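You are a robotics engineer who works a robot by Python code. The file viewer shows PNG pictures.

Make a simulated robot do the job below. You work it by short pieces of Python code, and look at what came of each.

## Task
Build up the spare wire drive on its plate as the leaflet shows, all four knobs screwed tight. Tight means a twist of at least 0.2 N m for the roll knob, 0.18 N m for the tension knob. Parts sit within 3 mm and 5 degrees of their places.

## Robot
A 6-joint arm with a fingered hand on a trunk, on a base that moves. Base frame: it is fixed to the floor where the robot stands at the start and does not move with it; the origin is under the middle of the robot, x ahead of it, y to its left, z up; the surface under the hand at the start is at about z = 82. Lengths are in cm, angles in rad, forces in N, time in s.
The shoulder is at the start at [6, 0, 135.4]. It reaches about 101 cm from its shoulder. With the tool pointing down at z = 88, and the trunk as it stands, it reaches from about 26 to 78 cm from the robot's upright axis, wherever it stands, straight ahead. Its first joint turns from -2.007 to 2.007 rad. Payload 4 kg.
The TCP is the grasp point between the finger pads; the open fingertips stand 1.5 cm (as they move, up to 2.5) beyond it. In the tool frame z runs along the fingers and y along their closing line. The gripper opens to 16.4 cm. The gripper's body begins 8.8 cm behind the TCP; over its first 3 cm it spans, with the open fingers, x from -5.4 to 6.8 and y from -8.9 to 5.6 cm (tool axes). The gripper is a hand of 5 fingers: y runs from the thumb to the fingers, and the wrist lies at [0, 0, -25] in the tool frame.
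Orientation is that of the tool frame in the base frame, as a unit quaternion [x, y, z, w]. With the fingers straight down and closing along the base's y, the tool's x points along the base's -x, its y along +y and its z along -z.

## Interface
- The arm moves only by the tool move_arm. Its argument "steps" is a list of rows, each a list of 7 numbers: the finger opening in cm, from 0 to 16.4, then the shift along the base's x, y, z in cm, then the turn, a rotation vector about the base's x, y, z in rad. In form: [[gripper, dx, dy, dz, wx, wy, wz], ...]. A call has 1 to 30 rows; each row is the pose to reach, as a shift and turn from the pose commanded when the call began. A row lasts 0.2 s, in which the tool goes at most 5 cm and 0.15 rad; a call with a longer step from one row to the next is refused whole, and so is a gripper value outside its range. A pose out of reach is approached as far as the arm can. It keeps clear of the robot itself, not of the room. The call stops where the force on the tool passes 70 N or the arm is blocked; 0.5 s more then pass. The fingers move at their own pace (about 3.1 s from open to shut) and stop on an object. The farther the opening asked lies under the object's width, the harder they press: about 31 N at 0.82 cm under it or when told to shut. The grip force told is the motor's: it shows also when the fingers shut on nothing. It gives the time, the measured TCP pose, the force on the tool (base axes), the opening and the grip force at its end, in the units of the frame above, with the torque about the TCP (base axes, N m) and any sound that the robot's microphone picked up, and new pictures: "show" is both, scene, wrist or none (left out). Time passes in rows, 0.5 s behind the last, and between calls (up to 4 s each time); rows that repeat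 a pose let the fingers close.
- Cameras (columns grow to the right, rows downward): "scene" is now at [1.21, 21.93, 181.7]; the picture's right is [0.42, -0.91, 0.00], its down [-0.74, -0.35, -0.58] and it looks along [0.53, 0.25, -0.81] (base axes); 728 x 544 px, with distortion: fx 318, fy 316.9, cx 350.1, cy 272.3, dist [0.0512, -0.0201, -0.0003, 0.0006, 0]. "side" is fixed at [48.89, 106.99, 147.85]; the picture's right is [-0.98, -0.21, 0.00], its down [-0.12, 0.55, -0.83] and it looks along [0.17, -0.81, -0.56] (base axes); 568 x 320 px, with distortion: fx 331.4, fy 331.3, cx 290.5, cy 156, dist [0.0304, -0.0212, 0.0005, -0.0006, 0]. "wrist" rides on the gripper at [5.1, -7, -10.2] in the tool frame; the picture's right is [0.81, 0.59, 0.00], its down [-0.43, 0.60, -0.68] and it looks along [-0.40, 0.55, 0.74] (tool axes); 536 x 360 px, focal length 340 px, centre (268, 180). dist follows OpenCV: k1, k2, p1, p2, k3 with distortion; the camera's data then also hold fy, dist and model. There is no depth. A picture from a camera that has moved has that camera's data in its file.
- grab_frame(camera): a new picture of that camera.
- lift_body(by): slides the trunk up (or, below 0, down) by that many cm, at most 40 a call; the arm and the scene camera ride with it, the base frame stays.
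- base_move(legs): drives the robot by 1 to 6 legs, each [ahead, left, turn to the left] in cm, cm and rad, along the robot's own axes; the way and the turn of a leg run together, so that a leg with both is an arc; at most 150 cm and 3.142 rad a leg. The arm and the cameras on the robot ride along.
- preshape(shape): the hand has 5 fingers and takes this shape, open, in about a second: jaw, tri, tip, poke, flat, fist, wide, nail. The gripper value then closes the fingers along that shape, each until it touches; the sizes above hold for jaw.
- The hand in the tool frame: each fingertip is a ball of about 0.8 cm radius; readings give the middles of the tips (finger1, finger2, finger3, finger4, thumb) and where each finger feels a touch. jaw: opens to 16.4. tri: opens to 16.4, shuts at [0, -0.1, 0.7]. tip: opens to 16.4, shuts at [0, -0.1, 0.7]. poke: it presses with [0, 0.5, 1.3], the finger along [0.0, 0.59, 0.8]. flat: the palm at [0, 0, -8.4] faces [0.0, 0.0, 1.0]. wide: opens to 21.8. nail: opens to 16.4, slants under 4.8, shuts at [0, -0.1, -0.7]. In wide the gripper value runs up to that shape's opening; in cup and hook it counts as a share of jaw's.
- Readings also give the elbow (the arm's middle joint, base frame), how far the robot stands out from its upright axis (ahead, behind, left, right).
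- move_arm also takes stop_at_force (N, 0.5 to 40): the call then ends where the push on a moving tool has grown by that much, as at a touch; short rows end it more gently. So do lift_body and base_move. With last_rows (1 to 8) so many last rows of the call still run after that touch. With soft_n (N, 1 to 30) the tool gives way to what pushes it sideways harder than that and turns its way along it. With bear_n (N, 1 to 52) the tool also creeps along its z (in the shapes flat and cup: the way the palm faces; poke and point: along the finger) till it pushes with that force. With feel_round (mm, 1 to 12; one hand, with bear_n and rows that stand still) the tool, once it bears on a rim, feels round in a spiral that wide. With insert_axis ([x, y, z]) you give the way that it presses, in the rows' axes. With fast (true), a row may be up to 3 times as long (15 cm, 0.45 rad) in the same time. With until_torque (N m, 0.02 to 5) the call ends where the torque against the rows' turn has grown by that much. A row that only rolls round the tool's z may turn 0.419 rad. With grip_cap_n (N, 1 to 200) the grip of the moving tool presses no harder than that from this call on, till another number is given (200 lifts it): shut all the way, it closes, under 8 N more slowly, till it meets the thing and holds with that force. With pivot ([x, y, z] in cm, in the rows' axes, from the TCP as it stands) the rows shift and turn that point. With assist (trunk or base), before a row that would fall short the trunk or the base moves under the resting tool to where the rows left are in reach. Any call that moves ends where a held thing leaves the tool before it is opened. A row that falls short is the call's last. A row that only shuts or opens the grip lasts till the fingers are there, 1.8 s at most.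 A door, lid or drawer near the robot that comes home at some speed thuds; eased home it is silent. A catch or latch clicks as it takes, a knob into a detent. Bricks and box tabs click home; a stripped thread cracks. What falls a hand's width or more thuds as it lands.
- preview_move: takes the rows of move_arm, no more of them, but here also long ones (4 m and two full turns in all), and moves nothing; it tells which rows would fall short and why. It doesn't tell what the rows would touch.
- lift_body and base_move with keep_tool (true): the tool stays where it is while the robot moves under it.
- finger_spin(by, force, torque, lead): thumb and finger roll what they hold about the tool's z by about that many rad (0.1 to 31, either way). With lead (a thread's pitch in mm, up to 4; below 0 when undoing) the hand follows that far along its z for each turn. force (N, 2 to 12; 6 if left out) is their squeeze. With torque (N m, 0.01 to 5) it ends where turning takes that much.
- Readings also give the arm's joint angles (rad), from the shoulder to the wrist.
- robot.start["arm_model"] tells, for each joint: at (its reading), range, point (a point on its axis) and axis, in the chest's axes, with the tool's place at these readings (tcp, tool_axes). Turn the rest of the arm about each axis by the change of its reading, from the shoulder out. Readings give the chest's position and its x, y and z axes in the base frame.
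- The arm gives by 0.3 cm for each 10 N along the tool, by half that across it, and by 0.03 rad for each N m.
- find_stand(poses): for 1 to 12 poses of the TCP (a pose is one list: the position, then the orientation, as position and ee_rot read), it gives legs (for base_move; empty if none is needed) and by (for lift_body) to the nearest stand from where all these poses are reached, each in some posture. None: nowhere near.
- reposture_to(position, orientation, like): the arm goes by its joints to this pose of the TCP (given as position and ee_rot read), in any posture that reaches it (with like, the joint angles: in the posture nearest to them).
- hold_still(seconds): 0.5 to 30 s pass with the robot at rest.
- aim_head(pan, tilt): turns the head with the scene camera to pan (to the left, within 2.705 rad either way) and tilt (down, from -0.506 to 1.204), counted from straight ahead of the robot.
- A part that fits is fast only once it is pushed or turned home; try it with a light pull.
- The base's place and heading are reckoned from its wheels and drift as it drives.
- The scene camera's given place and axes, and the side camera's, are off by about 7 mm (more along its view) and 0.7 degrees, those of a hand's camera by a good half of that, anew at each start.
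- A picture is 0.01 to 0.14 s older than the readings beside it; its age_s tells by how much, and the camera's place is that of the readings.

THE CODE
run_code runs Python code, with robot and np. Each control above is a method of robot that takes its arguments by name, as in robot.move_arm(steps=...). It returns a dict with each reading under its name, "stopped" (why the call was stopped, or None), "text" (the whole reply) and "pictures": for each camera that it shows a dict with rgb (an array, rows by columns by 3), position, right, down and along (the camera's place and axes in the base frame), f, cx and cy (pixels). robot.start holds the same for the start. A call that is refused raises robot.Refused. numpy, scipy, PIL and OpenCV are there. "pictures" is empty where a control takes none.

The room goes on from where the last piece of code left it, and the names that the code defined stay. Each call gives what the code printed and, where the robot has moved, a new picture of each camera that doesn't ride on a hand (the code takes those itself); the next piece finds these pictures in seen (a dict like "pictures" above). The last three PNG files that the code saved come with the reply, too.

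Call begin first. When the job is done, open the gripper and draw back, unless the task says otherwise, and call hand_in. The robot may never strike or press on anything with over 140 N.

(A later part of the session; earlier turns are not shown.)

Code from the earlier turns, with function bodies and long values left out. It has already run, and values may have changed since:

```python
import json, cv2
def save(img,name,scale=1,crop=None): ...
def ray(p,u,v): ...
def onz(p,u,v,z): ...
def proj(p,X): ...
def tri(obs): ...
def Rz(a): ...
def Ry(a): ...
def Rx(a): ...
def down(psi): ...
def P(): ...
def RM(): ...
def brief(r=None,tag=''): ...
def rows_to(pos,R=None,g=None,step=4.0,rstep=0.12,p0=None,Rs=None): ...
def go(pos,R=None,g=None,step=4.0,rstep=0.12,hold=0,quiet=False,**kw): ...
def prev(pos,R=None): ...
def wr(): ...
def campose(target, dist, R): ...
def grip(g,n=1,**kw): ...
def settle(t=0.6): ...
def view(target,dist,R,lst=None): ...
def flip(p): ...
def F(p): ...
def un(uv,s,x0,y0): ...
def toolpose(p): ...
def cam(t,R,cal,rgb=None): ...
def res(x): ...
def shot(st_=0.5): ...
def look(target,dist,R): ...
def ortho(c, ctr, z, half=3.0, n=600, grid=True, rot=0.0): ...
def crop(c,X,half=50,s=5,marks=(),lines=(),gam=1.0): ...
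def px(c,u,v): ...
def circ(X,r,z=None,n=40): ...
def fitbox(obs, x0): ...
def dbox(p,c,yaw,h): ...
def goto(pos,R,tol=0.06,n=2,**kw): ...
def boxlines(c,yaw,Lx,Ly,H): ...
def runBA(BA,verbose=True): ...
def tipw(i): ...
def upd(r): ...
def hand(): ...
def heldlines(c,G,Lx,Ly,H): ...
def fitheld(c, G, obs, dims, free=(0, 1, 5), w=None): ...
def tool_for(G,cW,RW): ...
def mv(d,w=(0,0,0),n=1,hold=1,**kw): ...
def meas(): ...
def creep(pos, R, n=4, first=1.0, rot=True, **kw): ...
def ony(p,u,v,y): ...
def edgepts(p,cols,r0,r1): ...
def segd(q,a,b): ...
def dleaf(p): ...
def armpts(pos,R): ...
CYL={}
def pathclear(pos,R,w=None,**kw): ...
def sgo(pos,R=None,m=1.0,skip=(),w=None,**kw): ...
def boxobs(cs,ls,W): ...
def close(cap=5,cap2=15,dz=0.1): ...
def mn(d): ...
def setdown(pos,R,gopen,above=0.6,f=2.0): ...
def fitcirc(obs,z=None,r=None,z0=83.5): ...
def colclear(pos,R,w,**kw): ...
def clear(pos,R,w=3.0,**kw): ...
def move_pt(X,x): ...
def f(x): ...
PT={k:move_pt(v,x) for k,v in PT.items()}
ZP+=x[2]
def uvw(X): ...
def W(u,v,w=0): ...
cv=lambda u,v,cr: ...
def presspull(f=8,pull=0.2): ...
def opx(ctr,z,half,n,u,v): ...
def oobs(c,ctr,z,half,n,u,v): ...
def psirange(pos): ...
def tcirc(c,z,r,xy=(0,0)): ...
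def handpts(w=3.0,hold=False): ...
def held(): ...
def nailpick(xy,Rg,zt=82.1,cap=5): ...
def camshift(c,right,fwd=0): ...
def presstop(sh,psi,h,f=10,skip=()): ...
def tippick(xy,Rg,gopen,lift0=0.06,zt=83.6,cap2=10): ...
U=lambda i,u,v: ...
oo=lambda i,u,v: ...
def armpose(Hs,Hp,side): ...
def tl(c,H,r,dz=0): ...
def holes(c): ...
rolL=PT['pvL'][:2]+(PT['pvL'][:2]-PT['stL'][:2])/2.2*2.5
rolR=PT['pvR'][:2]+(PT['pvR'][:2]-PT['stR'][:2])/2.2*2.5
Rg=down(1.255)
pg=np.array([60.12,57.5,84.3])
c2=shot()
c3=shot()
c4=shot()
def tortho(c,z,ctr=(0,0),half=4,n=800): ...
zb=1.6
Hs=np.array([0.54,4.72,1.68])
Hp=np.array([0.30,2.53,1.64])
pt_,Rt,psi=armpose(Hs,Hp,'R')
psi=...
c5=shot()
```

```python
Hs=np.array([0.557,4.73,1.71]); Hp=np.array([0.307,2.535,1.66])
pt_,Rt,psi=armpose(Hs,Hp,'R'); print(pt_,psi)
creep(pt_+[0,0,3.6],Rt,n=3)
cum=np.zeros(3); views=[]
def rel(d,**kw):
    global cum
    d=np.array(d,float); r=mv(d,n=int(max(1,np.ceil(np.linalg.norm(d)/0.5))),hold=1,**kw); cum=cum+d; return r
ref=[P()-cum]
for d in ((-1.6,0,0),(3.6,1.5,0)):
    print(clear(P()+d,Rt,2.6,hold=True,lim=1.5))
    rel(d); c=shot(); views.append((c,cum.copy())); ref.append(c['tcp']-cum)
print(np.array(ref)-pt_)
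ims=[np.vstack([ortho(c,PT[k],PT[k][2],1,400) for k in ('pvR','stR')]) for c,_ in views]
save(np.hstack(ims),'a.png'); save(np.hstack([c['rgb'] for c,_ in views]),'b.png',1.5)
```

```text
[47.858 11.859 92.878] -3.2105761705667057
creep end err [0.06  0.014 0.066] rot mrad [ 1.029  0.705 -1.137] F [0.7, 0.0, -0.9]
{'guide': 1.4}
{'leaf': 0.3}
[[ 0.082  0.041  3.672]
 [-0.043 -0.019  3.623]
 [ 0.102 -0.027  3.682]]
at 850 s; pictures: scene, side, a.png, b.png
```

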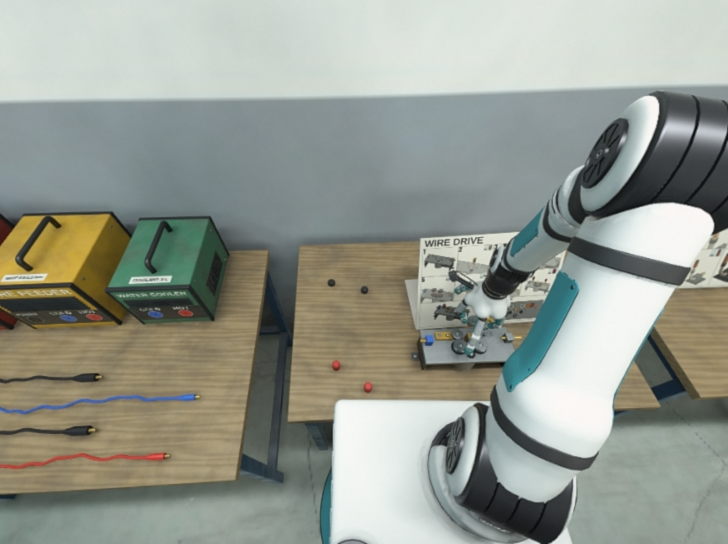

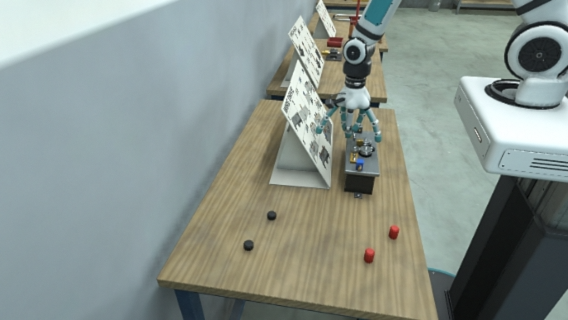

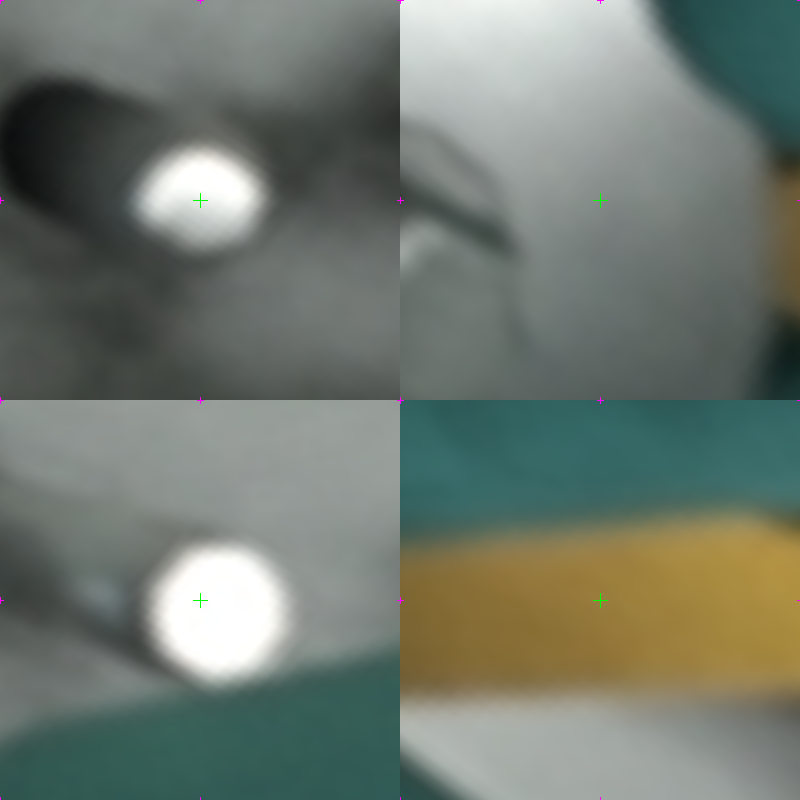

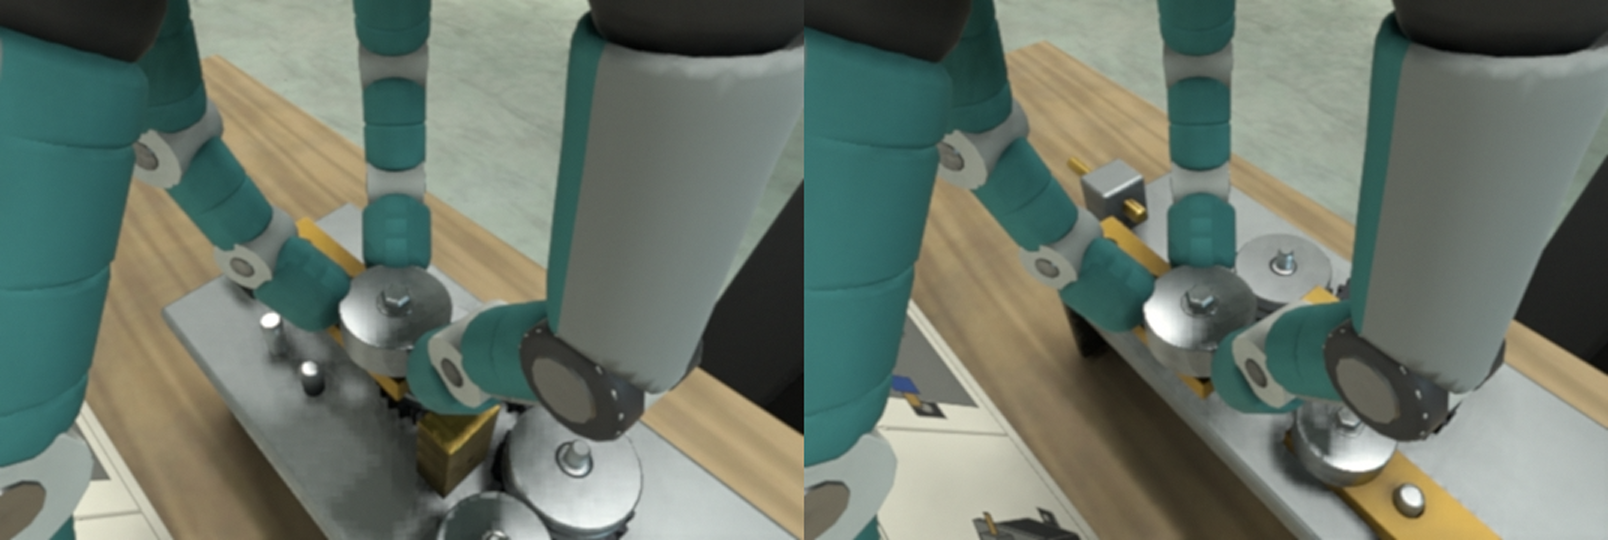

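```python
rel(np.array([0.0,-0.01,0])-cum)
rel((0,0,-1.55),stop_at_force=3); print(P()-pt_); hand()
c6=shot()
r=mv((0,0,-1.0),n=12,hold=0,stop_at_force=1.5); brief(); hand(); print(P()-pt_)
c7=shot(); save(c7['rgb'],'a.png',2)
save(np.hstack([tortho(k,zb,(0.2,4.8),1.5,500) for k in (c5,c6,c7)]),'b.png')
```

```text
[-0.138  0.021  1.982]
   tips [[9.02, -2.84, 0.6], [1.2, 1.6, 0.56], [-1.28, 1.67, 0.56], [-8.94, -2.87, 0.47], [0.01, -1.95, 0.58]] touch [None, [0.88, 1.07, 0.56], [-0.95, 1.17, 0.58], None, [0.06, -1.37, 0.59]] w 2.62 gf 15.5 meanF None
 t 857.3 pos [47.78, 11.78, 94.13] ypr [3.072 0.    0.   ] F [-0.4, -0.6, -1.0] T [0.0, 0.02, -0.01] w 2.58 gf 15.0 stop None
   tips [[9.02, -2.84, 0.6], [1.2, 1.6, 0.56], [-1.27, 1.63, 0.76], [-8.94, -2.87, 0.47], [0.01, -1.95, 0.58]] touch [None, [0.94, 1.21, 0.56], [-0.84, 1.2, 0.67], None, [0.02, -1.38, 0.68]] w 2.58 gf 15.0 meanF None
[-0.078 -0.079  1.252]
at 858 s; pictures: scene, side, a.png, b.png
```

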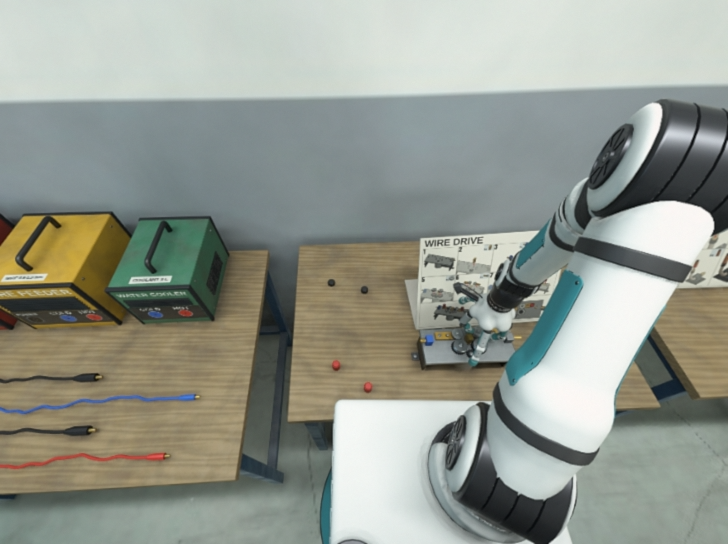

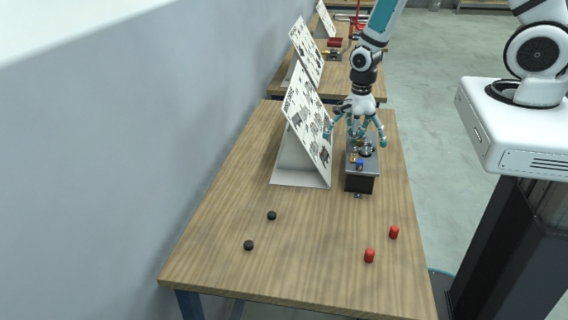

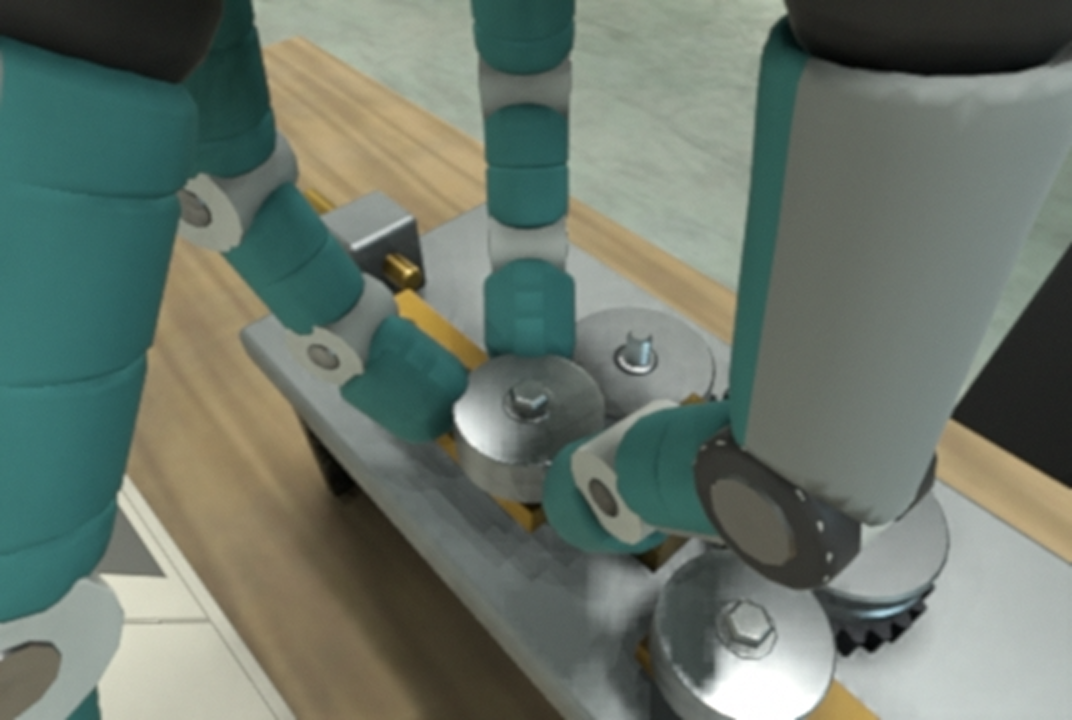

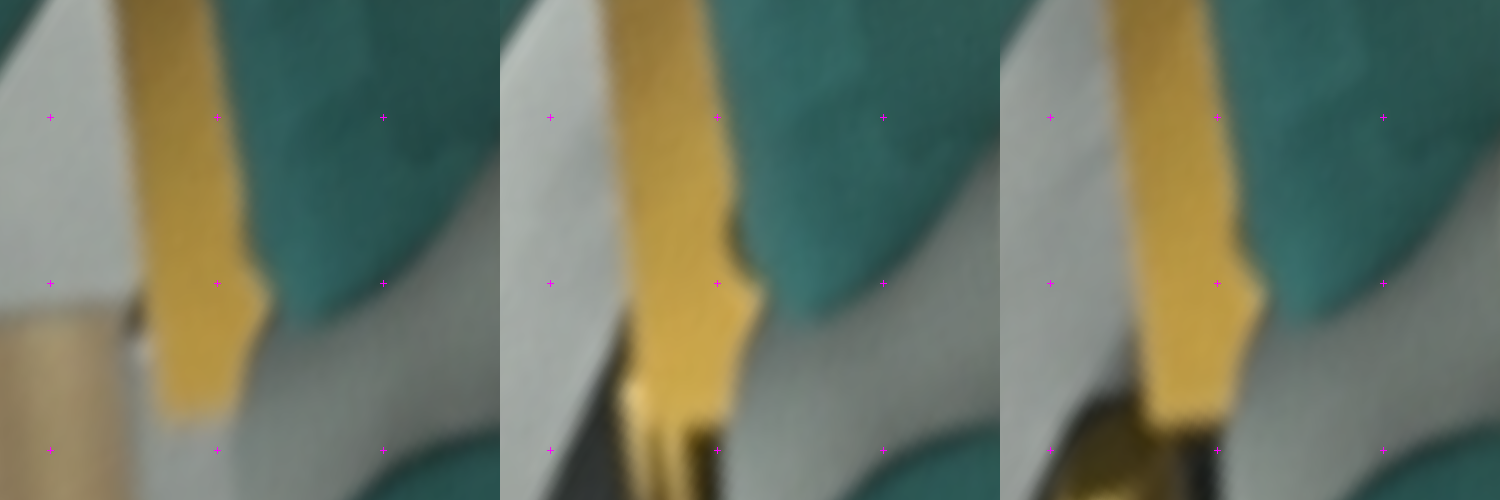

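```python
r=mv((0,0,-1.4),n=14,hold=0,stop_at_force=3); brief(); hand(); print(P()-pt_)
c8=shot(); save(c8['rgb'],'a.png',2)
save(np.hstack([tortho(k,zb,(0.2,4.8),1.5,500) for k in (c2,c7,c8)]),'b.png')
```

```text
>> stopped in row 13: the force on the tool changed by as much as was asked; the commanded pose now lies on the row's line, as far along as the tool got
 t 861.0 pos [47.94, 11.8, 92.9] ypr [3.072 0.    0.   ] F [-0.2, -0.3, -1.3] T [0.03, 0.0, 0.01] w 2.57 gf 13.3 stop stopped in row 13: the force on the tool changed by as much as was asked; the commanded pose now lies on the row's line, as far along as the tool got
   tips [[8.91, -2.9, 0.66], [1.2, 1.6, 0.56], [-1.34, 1.75, 0.73], [-8.97, -2.92, 0.57], [-0.02, -1.99, 0.52]] touch [None, [0.88, 1.06, 0.63], [-0.98, 1.15, 0.74], None, [-0.03, -1.44, 0.61]] w 2.57 gf 13.3 meanF None
[ 0.082 -0.059  0.022]
at 861 s; pictures: scene, side, a.png, b.png
```

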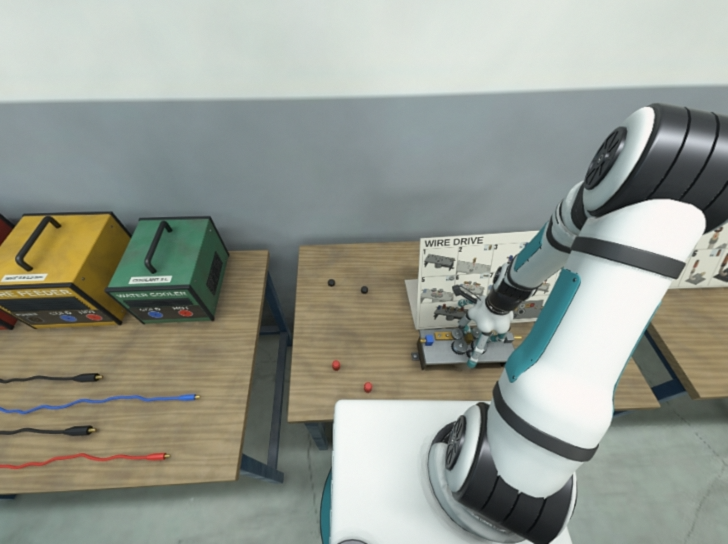

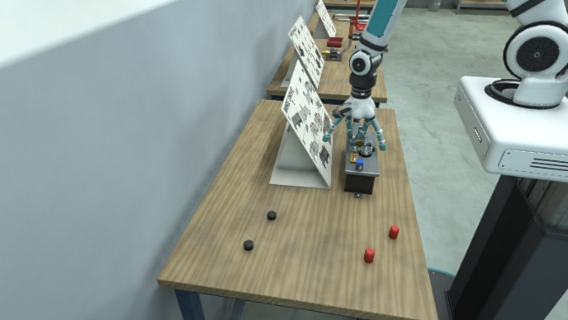

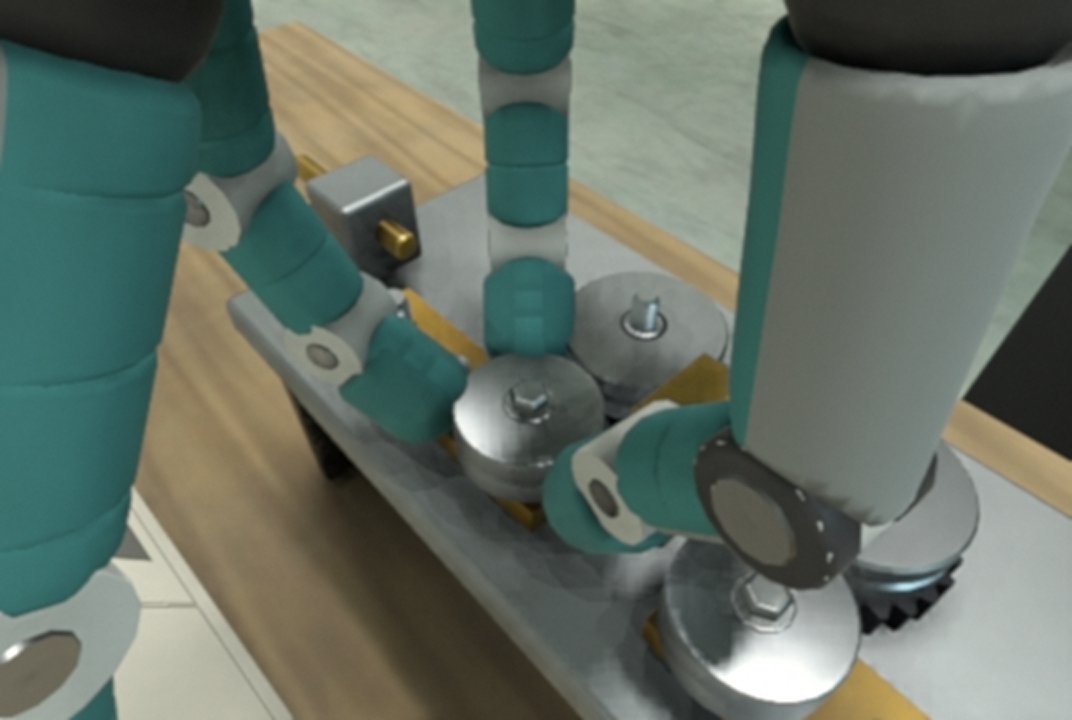

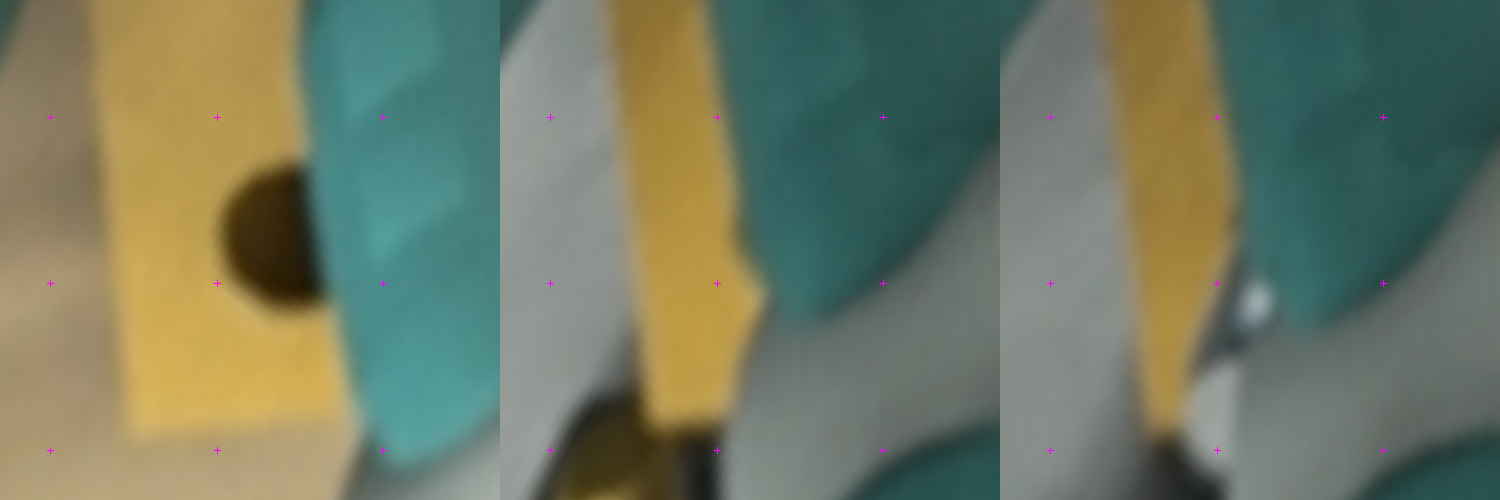

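```python
r=mv((0,0,-0.3),n=6,hold=0,stop_at_force=6); brief(); hand(); print(P()-pt_)
r=grip(3.05,3); brief(); hand()
r=mv((0,0,2.7),n=9,hold=0,stop_at_force=5); brief(); hand()
r=mv((-1.5,0,2.0),n=3,hold=0); brief()
CYL['prR']=(np.r_[rolR,ZP+2.3],1.5)
c=shot(); save(c['rgb'],'a.png',2)
```

```text
>> stopped in row 5: the force on the tool changed by as much as was asked; the commanded pose now lies on the row's line, as far along as the tool got
 t 863.1 pos [47.99, 11.84, 92.84] ypr [3.072 0.    0.   ] F [-0.3, 0.4, 0.5] T [0.02, -0.04, 0.03] w 2.61 gf 14.8 stop stopped in row 5: the force on the tool changed by as much as was asked; the commanded pose now lies on the row's line, as far along as the tool got
   tips [[8.91, -2.9, 0.66], [1.2, 1.6, 0.56], [-1.18, 1.76, 0.64], [-8.9, -2.94, 0.5], [-0.02, -1.88, 0.55]] touch [None, [0.92, 1.14, 0.59], [-1.1, 1.37, 0.69], None, [-0.09, -1.44, 0.58]] w 2.61 gf 14.8 meanF None
[ 0.132 -0.019 -0.038]
 t 864.0 pos [48.0, 11.85, 92.86] ypr [3.072 0.    0.   ] F [0.2, -0.4, -0.5] T [-0.02, -0.01, -0.02] w 3.02 gf 0.0 stop None
   tips [[8.91, -2.9, 0.66], [1.37, 1.8, 0.61], [-1.3, 1.79, 0.68], [-8.9, -2.94, 0.5], [0.02, -2.11, 0.59]] touch [None, None, [-1.08, 1.51, 1.02], None, [-0.01, -1.48, 0.56]] w 3.02 gf 0.0 meanF [-0.09, -0.41, 0.3]
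 t 866.2 pos [47.69, 11.92, 95.52] ypr [3.072 0.    0.   ] F [0.6, 0.1, -1.0] T [0.01, 0.01, -0.01] w 3.05 gf 0.0 stop None
   tips [[11.21, -3.74, -1.18], [1.27, 1.71, 0.66], [-1.43, 1.81, 0.71], [-11.34, -3.59, -1.06], [-0.08, -2.3, 0.59]] touch None w 3.05 gf 0.0 meanF None
 t 867.2 pos [46.38, 11.85, 97.56] ypr [ 3.072  0.002 -0.   ] F [0.5, -0.3, -0.2] T [-0.04, -0.06, 0.04] w 3.05 gf 0.1 stop None
at 868 s; pictures: scene, side, a.png
```

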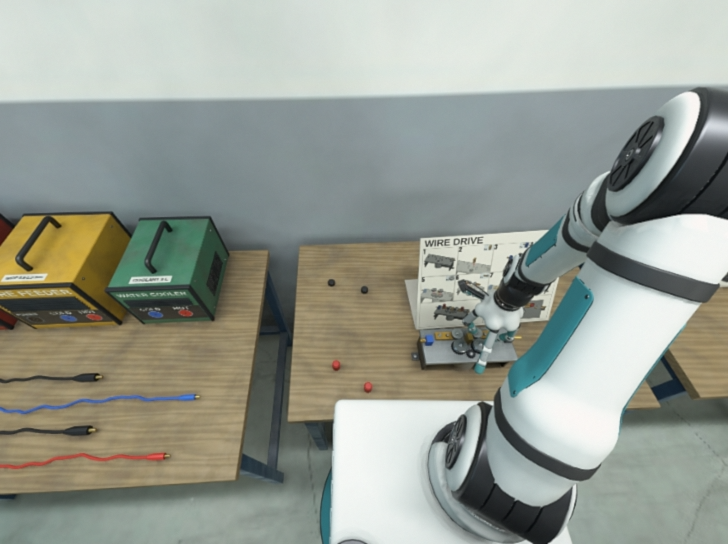

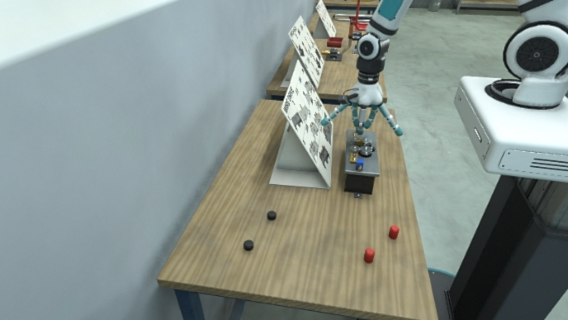

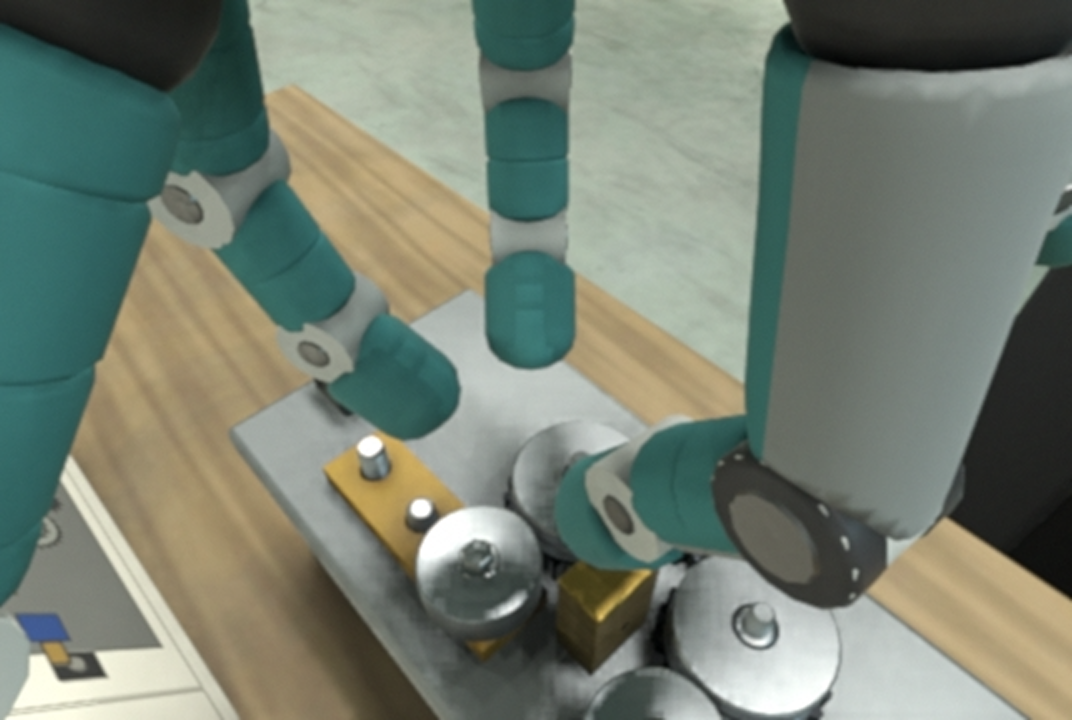

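```python
CYL['prL']=(np.r_[rolL,ZP+2.0],1.5); CYL['prR']=(np.r_[rolR,ZP+2.0],1.5)
CYL['hexL']=(np.r_[rolL,ZP+2.4],0.45); CYL['hexR']=(np.r_[rolR,ZP+2.4],0.45)
for k in ('shL','shR'):
    print(k,uvw(PT[k]))
    for psi in np.arange(-4.8,1.01,0.4):
        pos=np.r_[PT[k][:2],ZP+3.78]
        print(f'  {psi:.1f}',clear(pos,down(psi),3.0,hold=True,lim=1.0,skip=(k,'rollL','rollR','prL','prR')))
grip(4.2,1)
sgo(np.array([45,18,101.]),down(-2.4),m=0.5)
sgo(np.array([46,36,101.]),down(-1.2))
sgo(np.array([56,46,98.]),down(-0.73))
print(clear(np.array([68,42,83.8]),down(-0.73),4.0,skip=('bk2',)))
sgo(np.array([68,43.5,88.5]),down(-0.73))
c=shot(); save(c['rgb'],'a.png',2); save(ortho(c,(68,42),83.77,2,600),'b.png')
```

```text
shL [-1.914  2.732  2.806]
  -4.8 {'hexL': 0.3, 'blue': 0.4}
  -4.4 {'blue': -0.1, 'hexL': 0.4, 'tubeL': 0.9}
  -4.0 {'guide': 0.7}
  -3.6 {'guide': -0.2}
  -3.2 {'guide': -0.7}
  -2.8 {'guide': -0.1}
  -2.4 {'guide': -0.0, 'hexL': 0.4}
  -2.0 {'guide': -0.7, 'blue': -0.3, 'hexL': 0.3, 'tubeL': 0.5}
  -1.6 {'guide': -0.2, 'hexL': 0.9}
  -1.2 {'hexL': 0.5, 'guide': 0.6}
  -0.8 {'hexL': 0.3}
  -0.4 {'hexL': 0.8}
  0.0 {'guide': 0.2}
  0.4 {'guide': -0.7}
  0.8 {'guide': -0.4}
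shR [-1.929 -2.68   2.801]
  -4.8 {'outlet': -0.2, 'hexR': 0.3, 'tubeR': 0.7}
  -4.4 {'hexR': 0.4, 'guide': 0.6}
  -4.0 {'guide': -0.2}
  -3.6 {'guide': -0.7}
  -3.2 {'guide': -0.1}
  -2.8 {'guide': 0.8}
  -2.4 {'hexR': 0.4}
  -2.0 {'hexR': 0.3, 'guide': 0.9}
  -1.6 {'guide': -0.0, 'hexR': 0.9}
  -1.2 {'guide': -0.6, 'outlet': 0.1, 'hexR': 0.5}
  -0.8 {'guide': -0.4, 'outlet': 0.1, 'hexR': 0.3}
  -0.4 {'guide': 0.1, 'hexR': 0.8}
  0.0 {'guide': -0.5}
  0.4 {'guide': -0.5}
  0.8 {'guide': 0.4}
{}
at 877 s; pictures: scene, side, a.png, b.png
```

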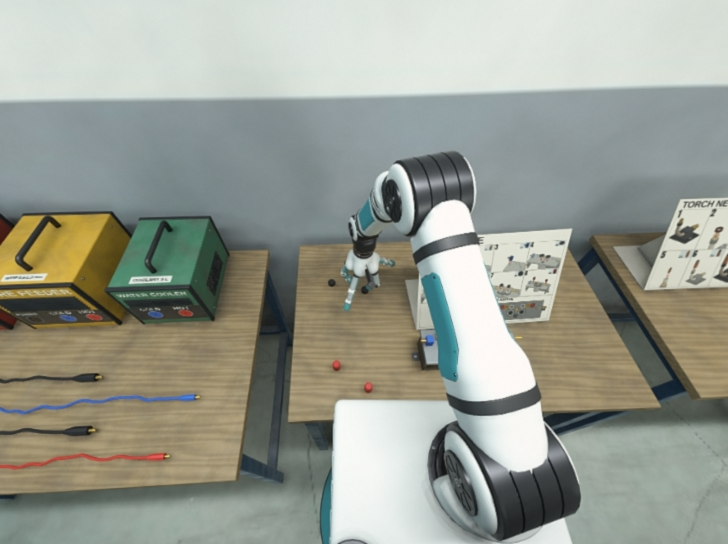

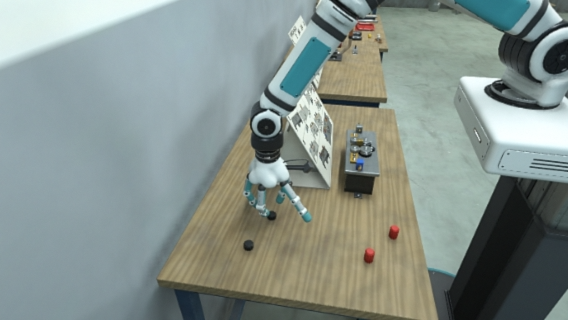

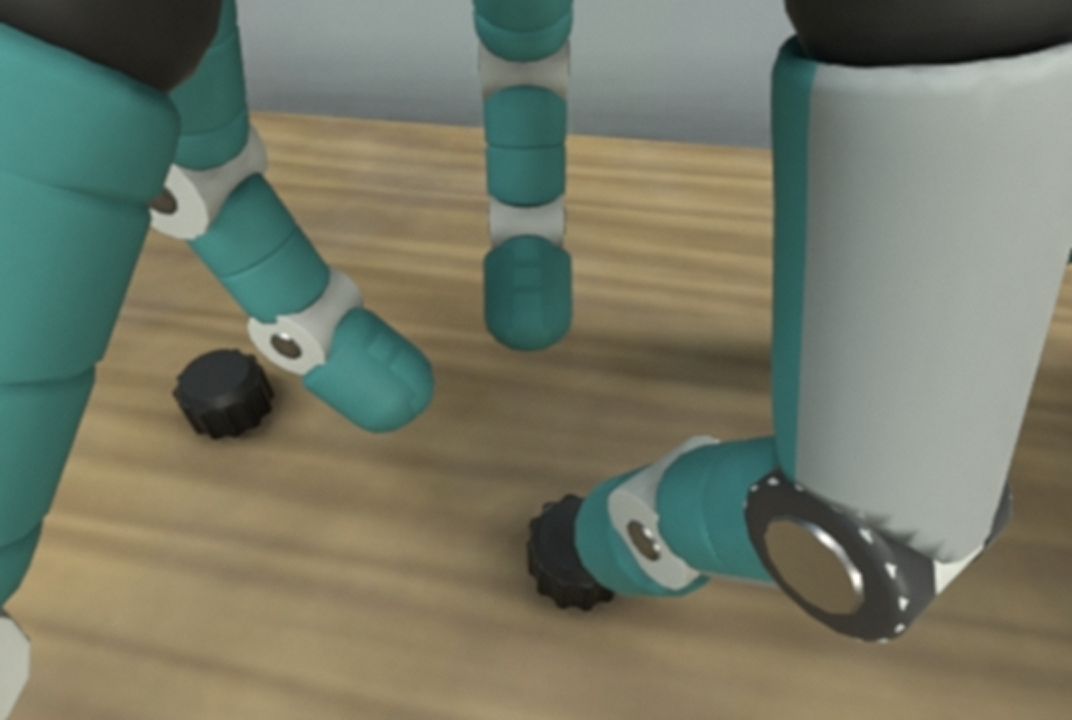

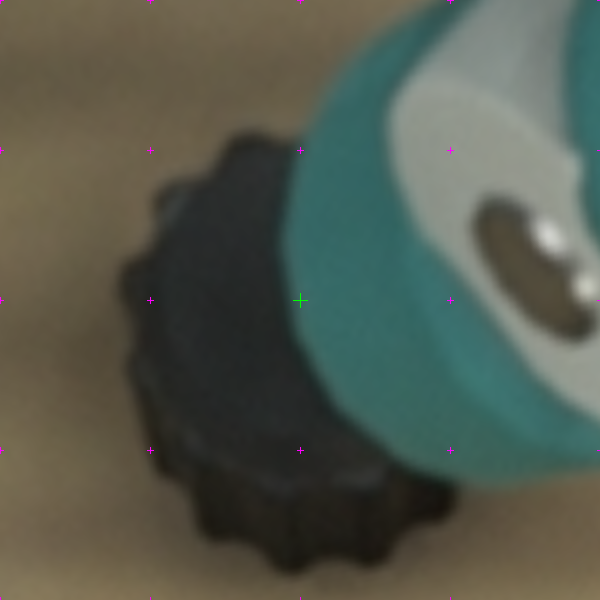

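```python
sgo(np.array([67.9,41.6,87.0]),down(-0.73),step=0.6)
c=shot()
def gm(im,g=0.6): return (255*(im/255.)**g).astype(np.uint8)
def ring(im,half,r,col=(255,255,0),xy=(0,0)):
    n=im.shape[0]; s=n/2/half; im=im.copy()
    for a in np.arange(0,360,15): cv2.ellipse(im,(int(round((n/2-.5+xy[0]*s)*16)),int(round((n/2-.5+xy[1]*s)*16))),(int(r*s*16),int(r*s*16)),0,a,a+4,col,1,cv2.LINE_AA,4)
    return im
save(ring(gm(ortho(c,(67.9,41.9),83.77,2,800)),2,0.99),'b.png')
```

```text
at 879 s; pictures: scene, side, b.png
```

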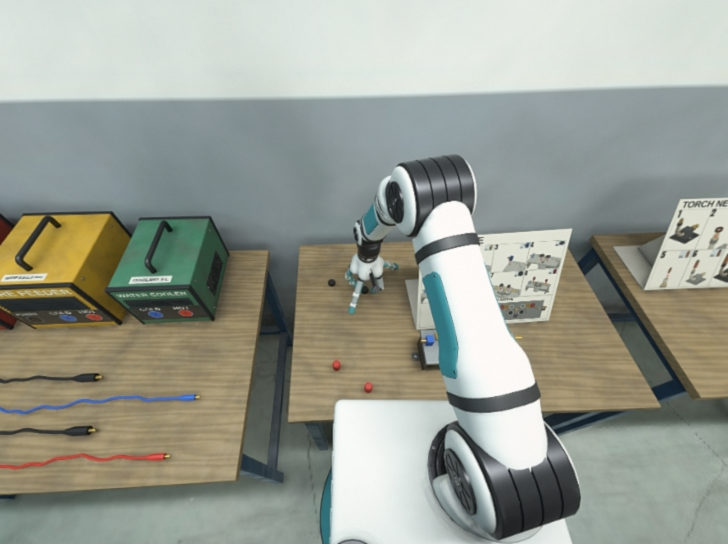

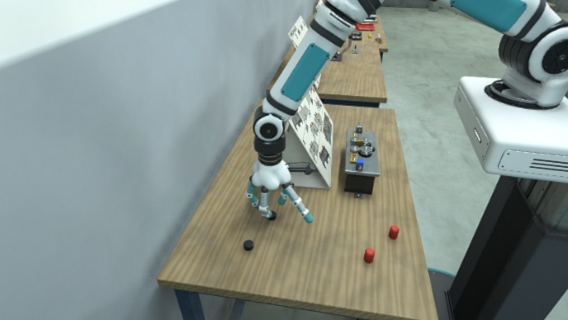

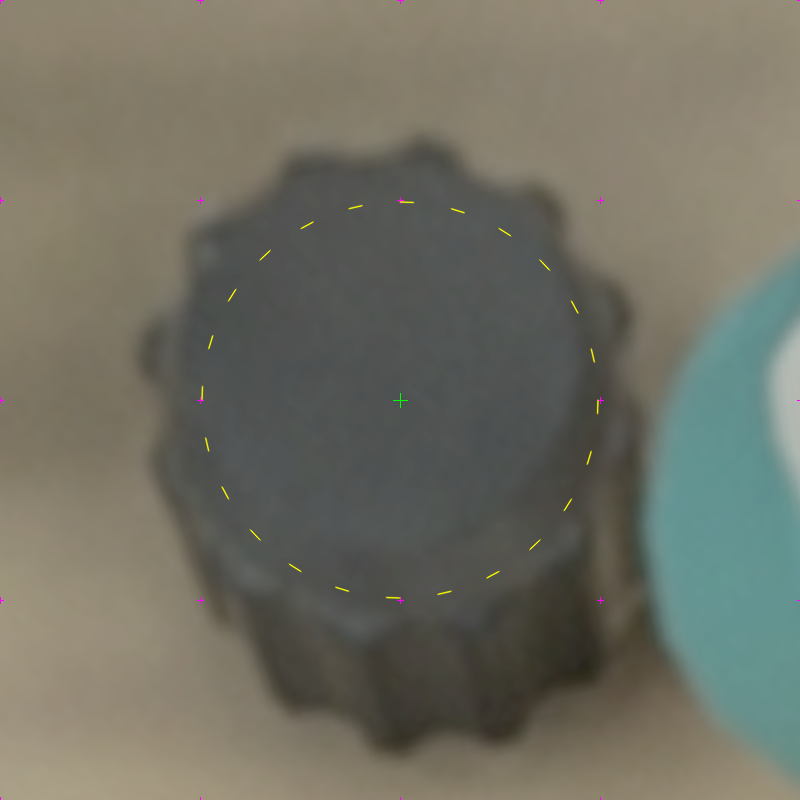

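```python
def knobpick(xy,z,Rg,gopen=3.8,cap2=12):
    pg=np.r_[xy[:2],z]
    grip(gopen,1)
    go(pg+[0,0,2.4],Rg,step=0.6,quiet=True)
    creep(pg,Rg,n=5,stop_at_force=3); hand()
    cs=[shot()]
    close(5,cap2,0.0); cs.append(shot())
    r=mv((0,0,1.6),n=4,hold=3); brief(); hand(); held(); cs.append(shot())
    return cs
cs=knobpick((68.15,42.01),83.85,down(-0.73))
zk=cs[1]['tcp'][2]-83.77; print(zk)
save(np.hstack([ring(gm(tortho(k,0.1,(0,0),2,500)),2,0.99) for k in cs]),'a.png')
```

```text
creep end err [ 0.109  0.033 -0.016] rot mrad [ 3.562 -2.438 -0.85 ] F [0.0, 0.1, 0.1]
   tips [[10.93, -3.53, -0.68], [1.68, 2.18, 0.62], [-1.62, 2.23, 0.61], [-11.34, -3.59, -1.06], [-0.02, -2.69, 0.72]] touch None w 3.86 gf 0.0 meanF None
 t 887.3 pos [68.22, 42.01, 83.79] ypr [-0.73  -0.001  0.003] F [0.1, -0.8, 0.2] T [0.0, 0.0, -0.03] w 1.91 gf 5.0 stop None
   tips [[9.73, -3.1, 0.23], [1.13, 1.52, 0.71], [-1.05, 1.46, 0.65], [-10.08, -3.19, -0.05], [0.02, -1.84, 0.76]] touch [None, [0.78, 1.0, 0.67], [-0.83, 1.03, 0.68], None, [0.15, -1.29, 0.74]] w 1.91 gf 5.0 meanF [-0.21, 0.03, 0.43]
 t 888.5 pos [68.21, 42.01, 83.77] ypr [-0.73  -0.001  0.003] F [-1.1, 0.5, -0.7] T [0.0, 0.01, -0.04] w 1.98 gf 11.6 stop None
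   tips [[9.75, -3.22, 0.05], [1.13, 1.52, 0.71], [-1.05, 1.46, 0.65], [-9.71, -3.13, 0.2], [0.02, -1.84, 0.76]] touch [None, [0.81, 0.98, 0.64], [-0.72, 1.05, 0.71], None, [0.01, -1.34, 0.68]] w 1.98 gf 11.6 meanF [0.28, 0.04, 0.08]
 t 890.5 pos [67.95, 41.98, 85.35] ypr [-0.73  -0.001  0.003] F [0.8, 0.9, -0.4] T [0.01, 0.0, -0.03] w 1.98 gf 11.9 stop None
   tips [[9.72, -3.19, 0.26], [1.13, 1.52, 0.71], [-1.05, 1.46, 0.65], [-9.53, -3.1, 0.25], [0.02, -1.84, 0.76]] touch [None, [0.77, 1.01, 0.75], [-0.68, 0.93, 0.68], None, [0.0, -1.36, 0.77]] w 1.98 gf 11.9 meanF [0.04, 0.05, -0.29]
0.07619773960239229
at 891 s; pictures: scene, side, a.png
```

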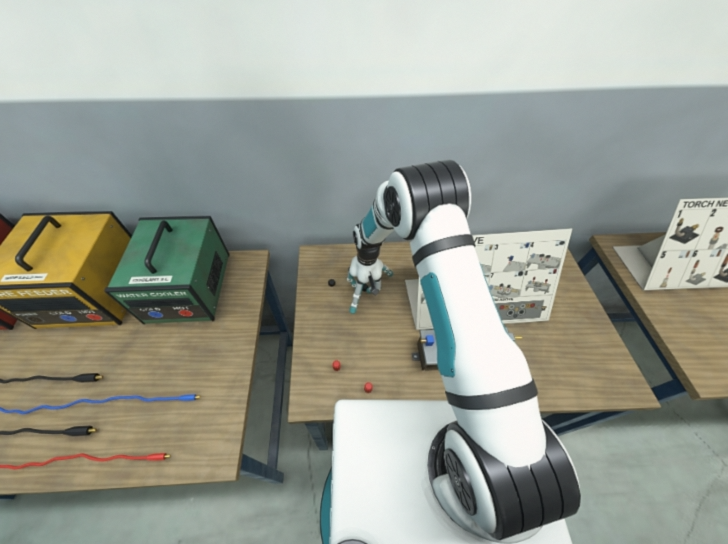

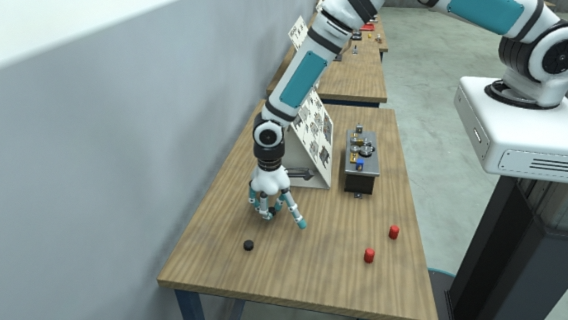

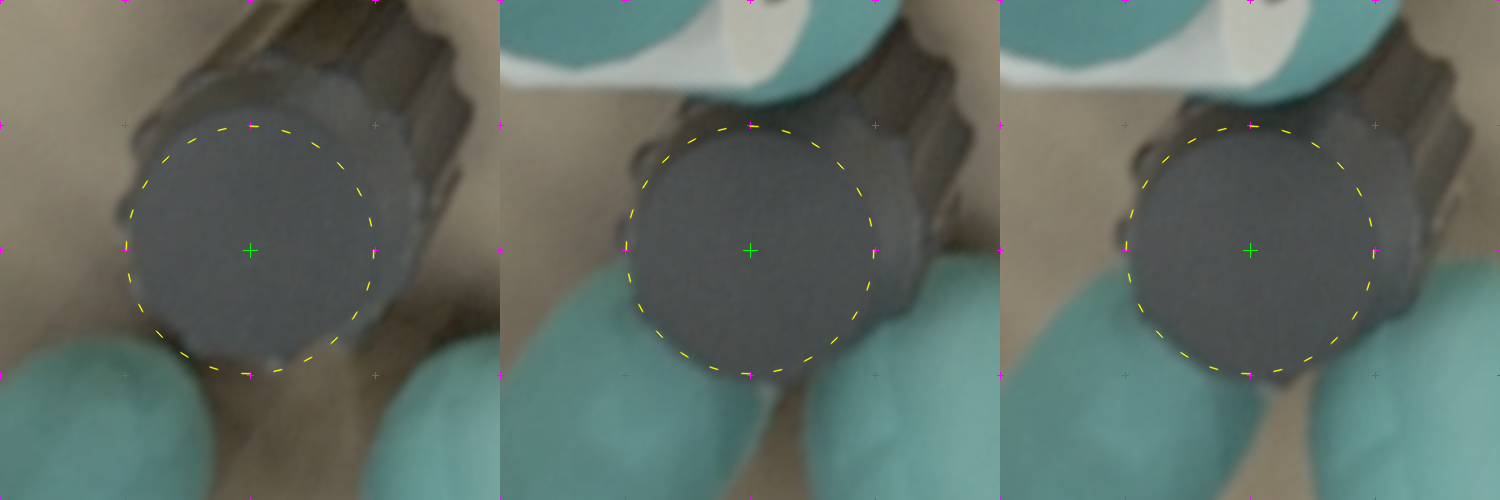

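```python
CYL.pop('bk2')
Rt=down(-0.73)
sgo(np.array([66,44,92.]),Rt,step=2); held()
sgo(np.array([50,44,100.]),Rt,step=2); held()
s=robot.grab_frame(camera='scene')
sp=s['pictures']['scene'] if 'pictures' in s and s['pictures'] else s
save(sp['rgb'][215:335,410:585],'c.png',7)
sgo(np.array([45,30,100.5]),Rt,step=2); held()
sgo(np.r_[PT['shL'][:2]+[0,0],100.],Rt,step=2); held()
c=shot(); save(c['rgb'],'a.png',2)
```

```text
at 900 s; pictures: scene, side, c.png, a.png
```

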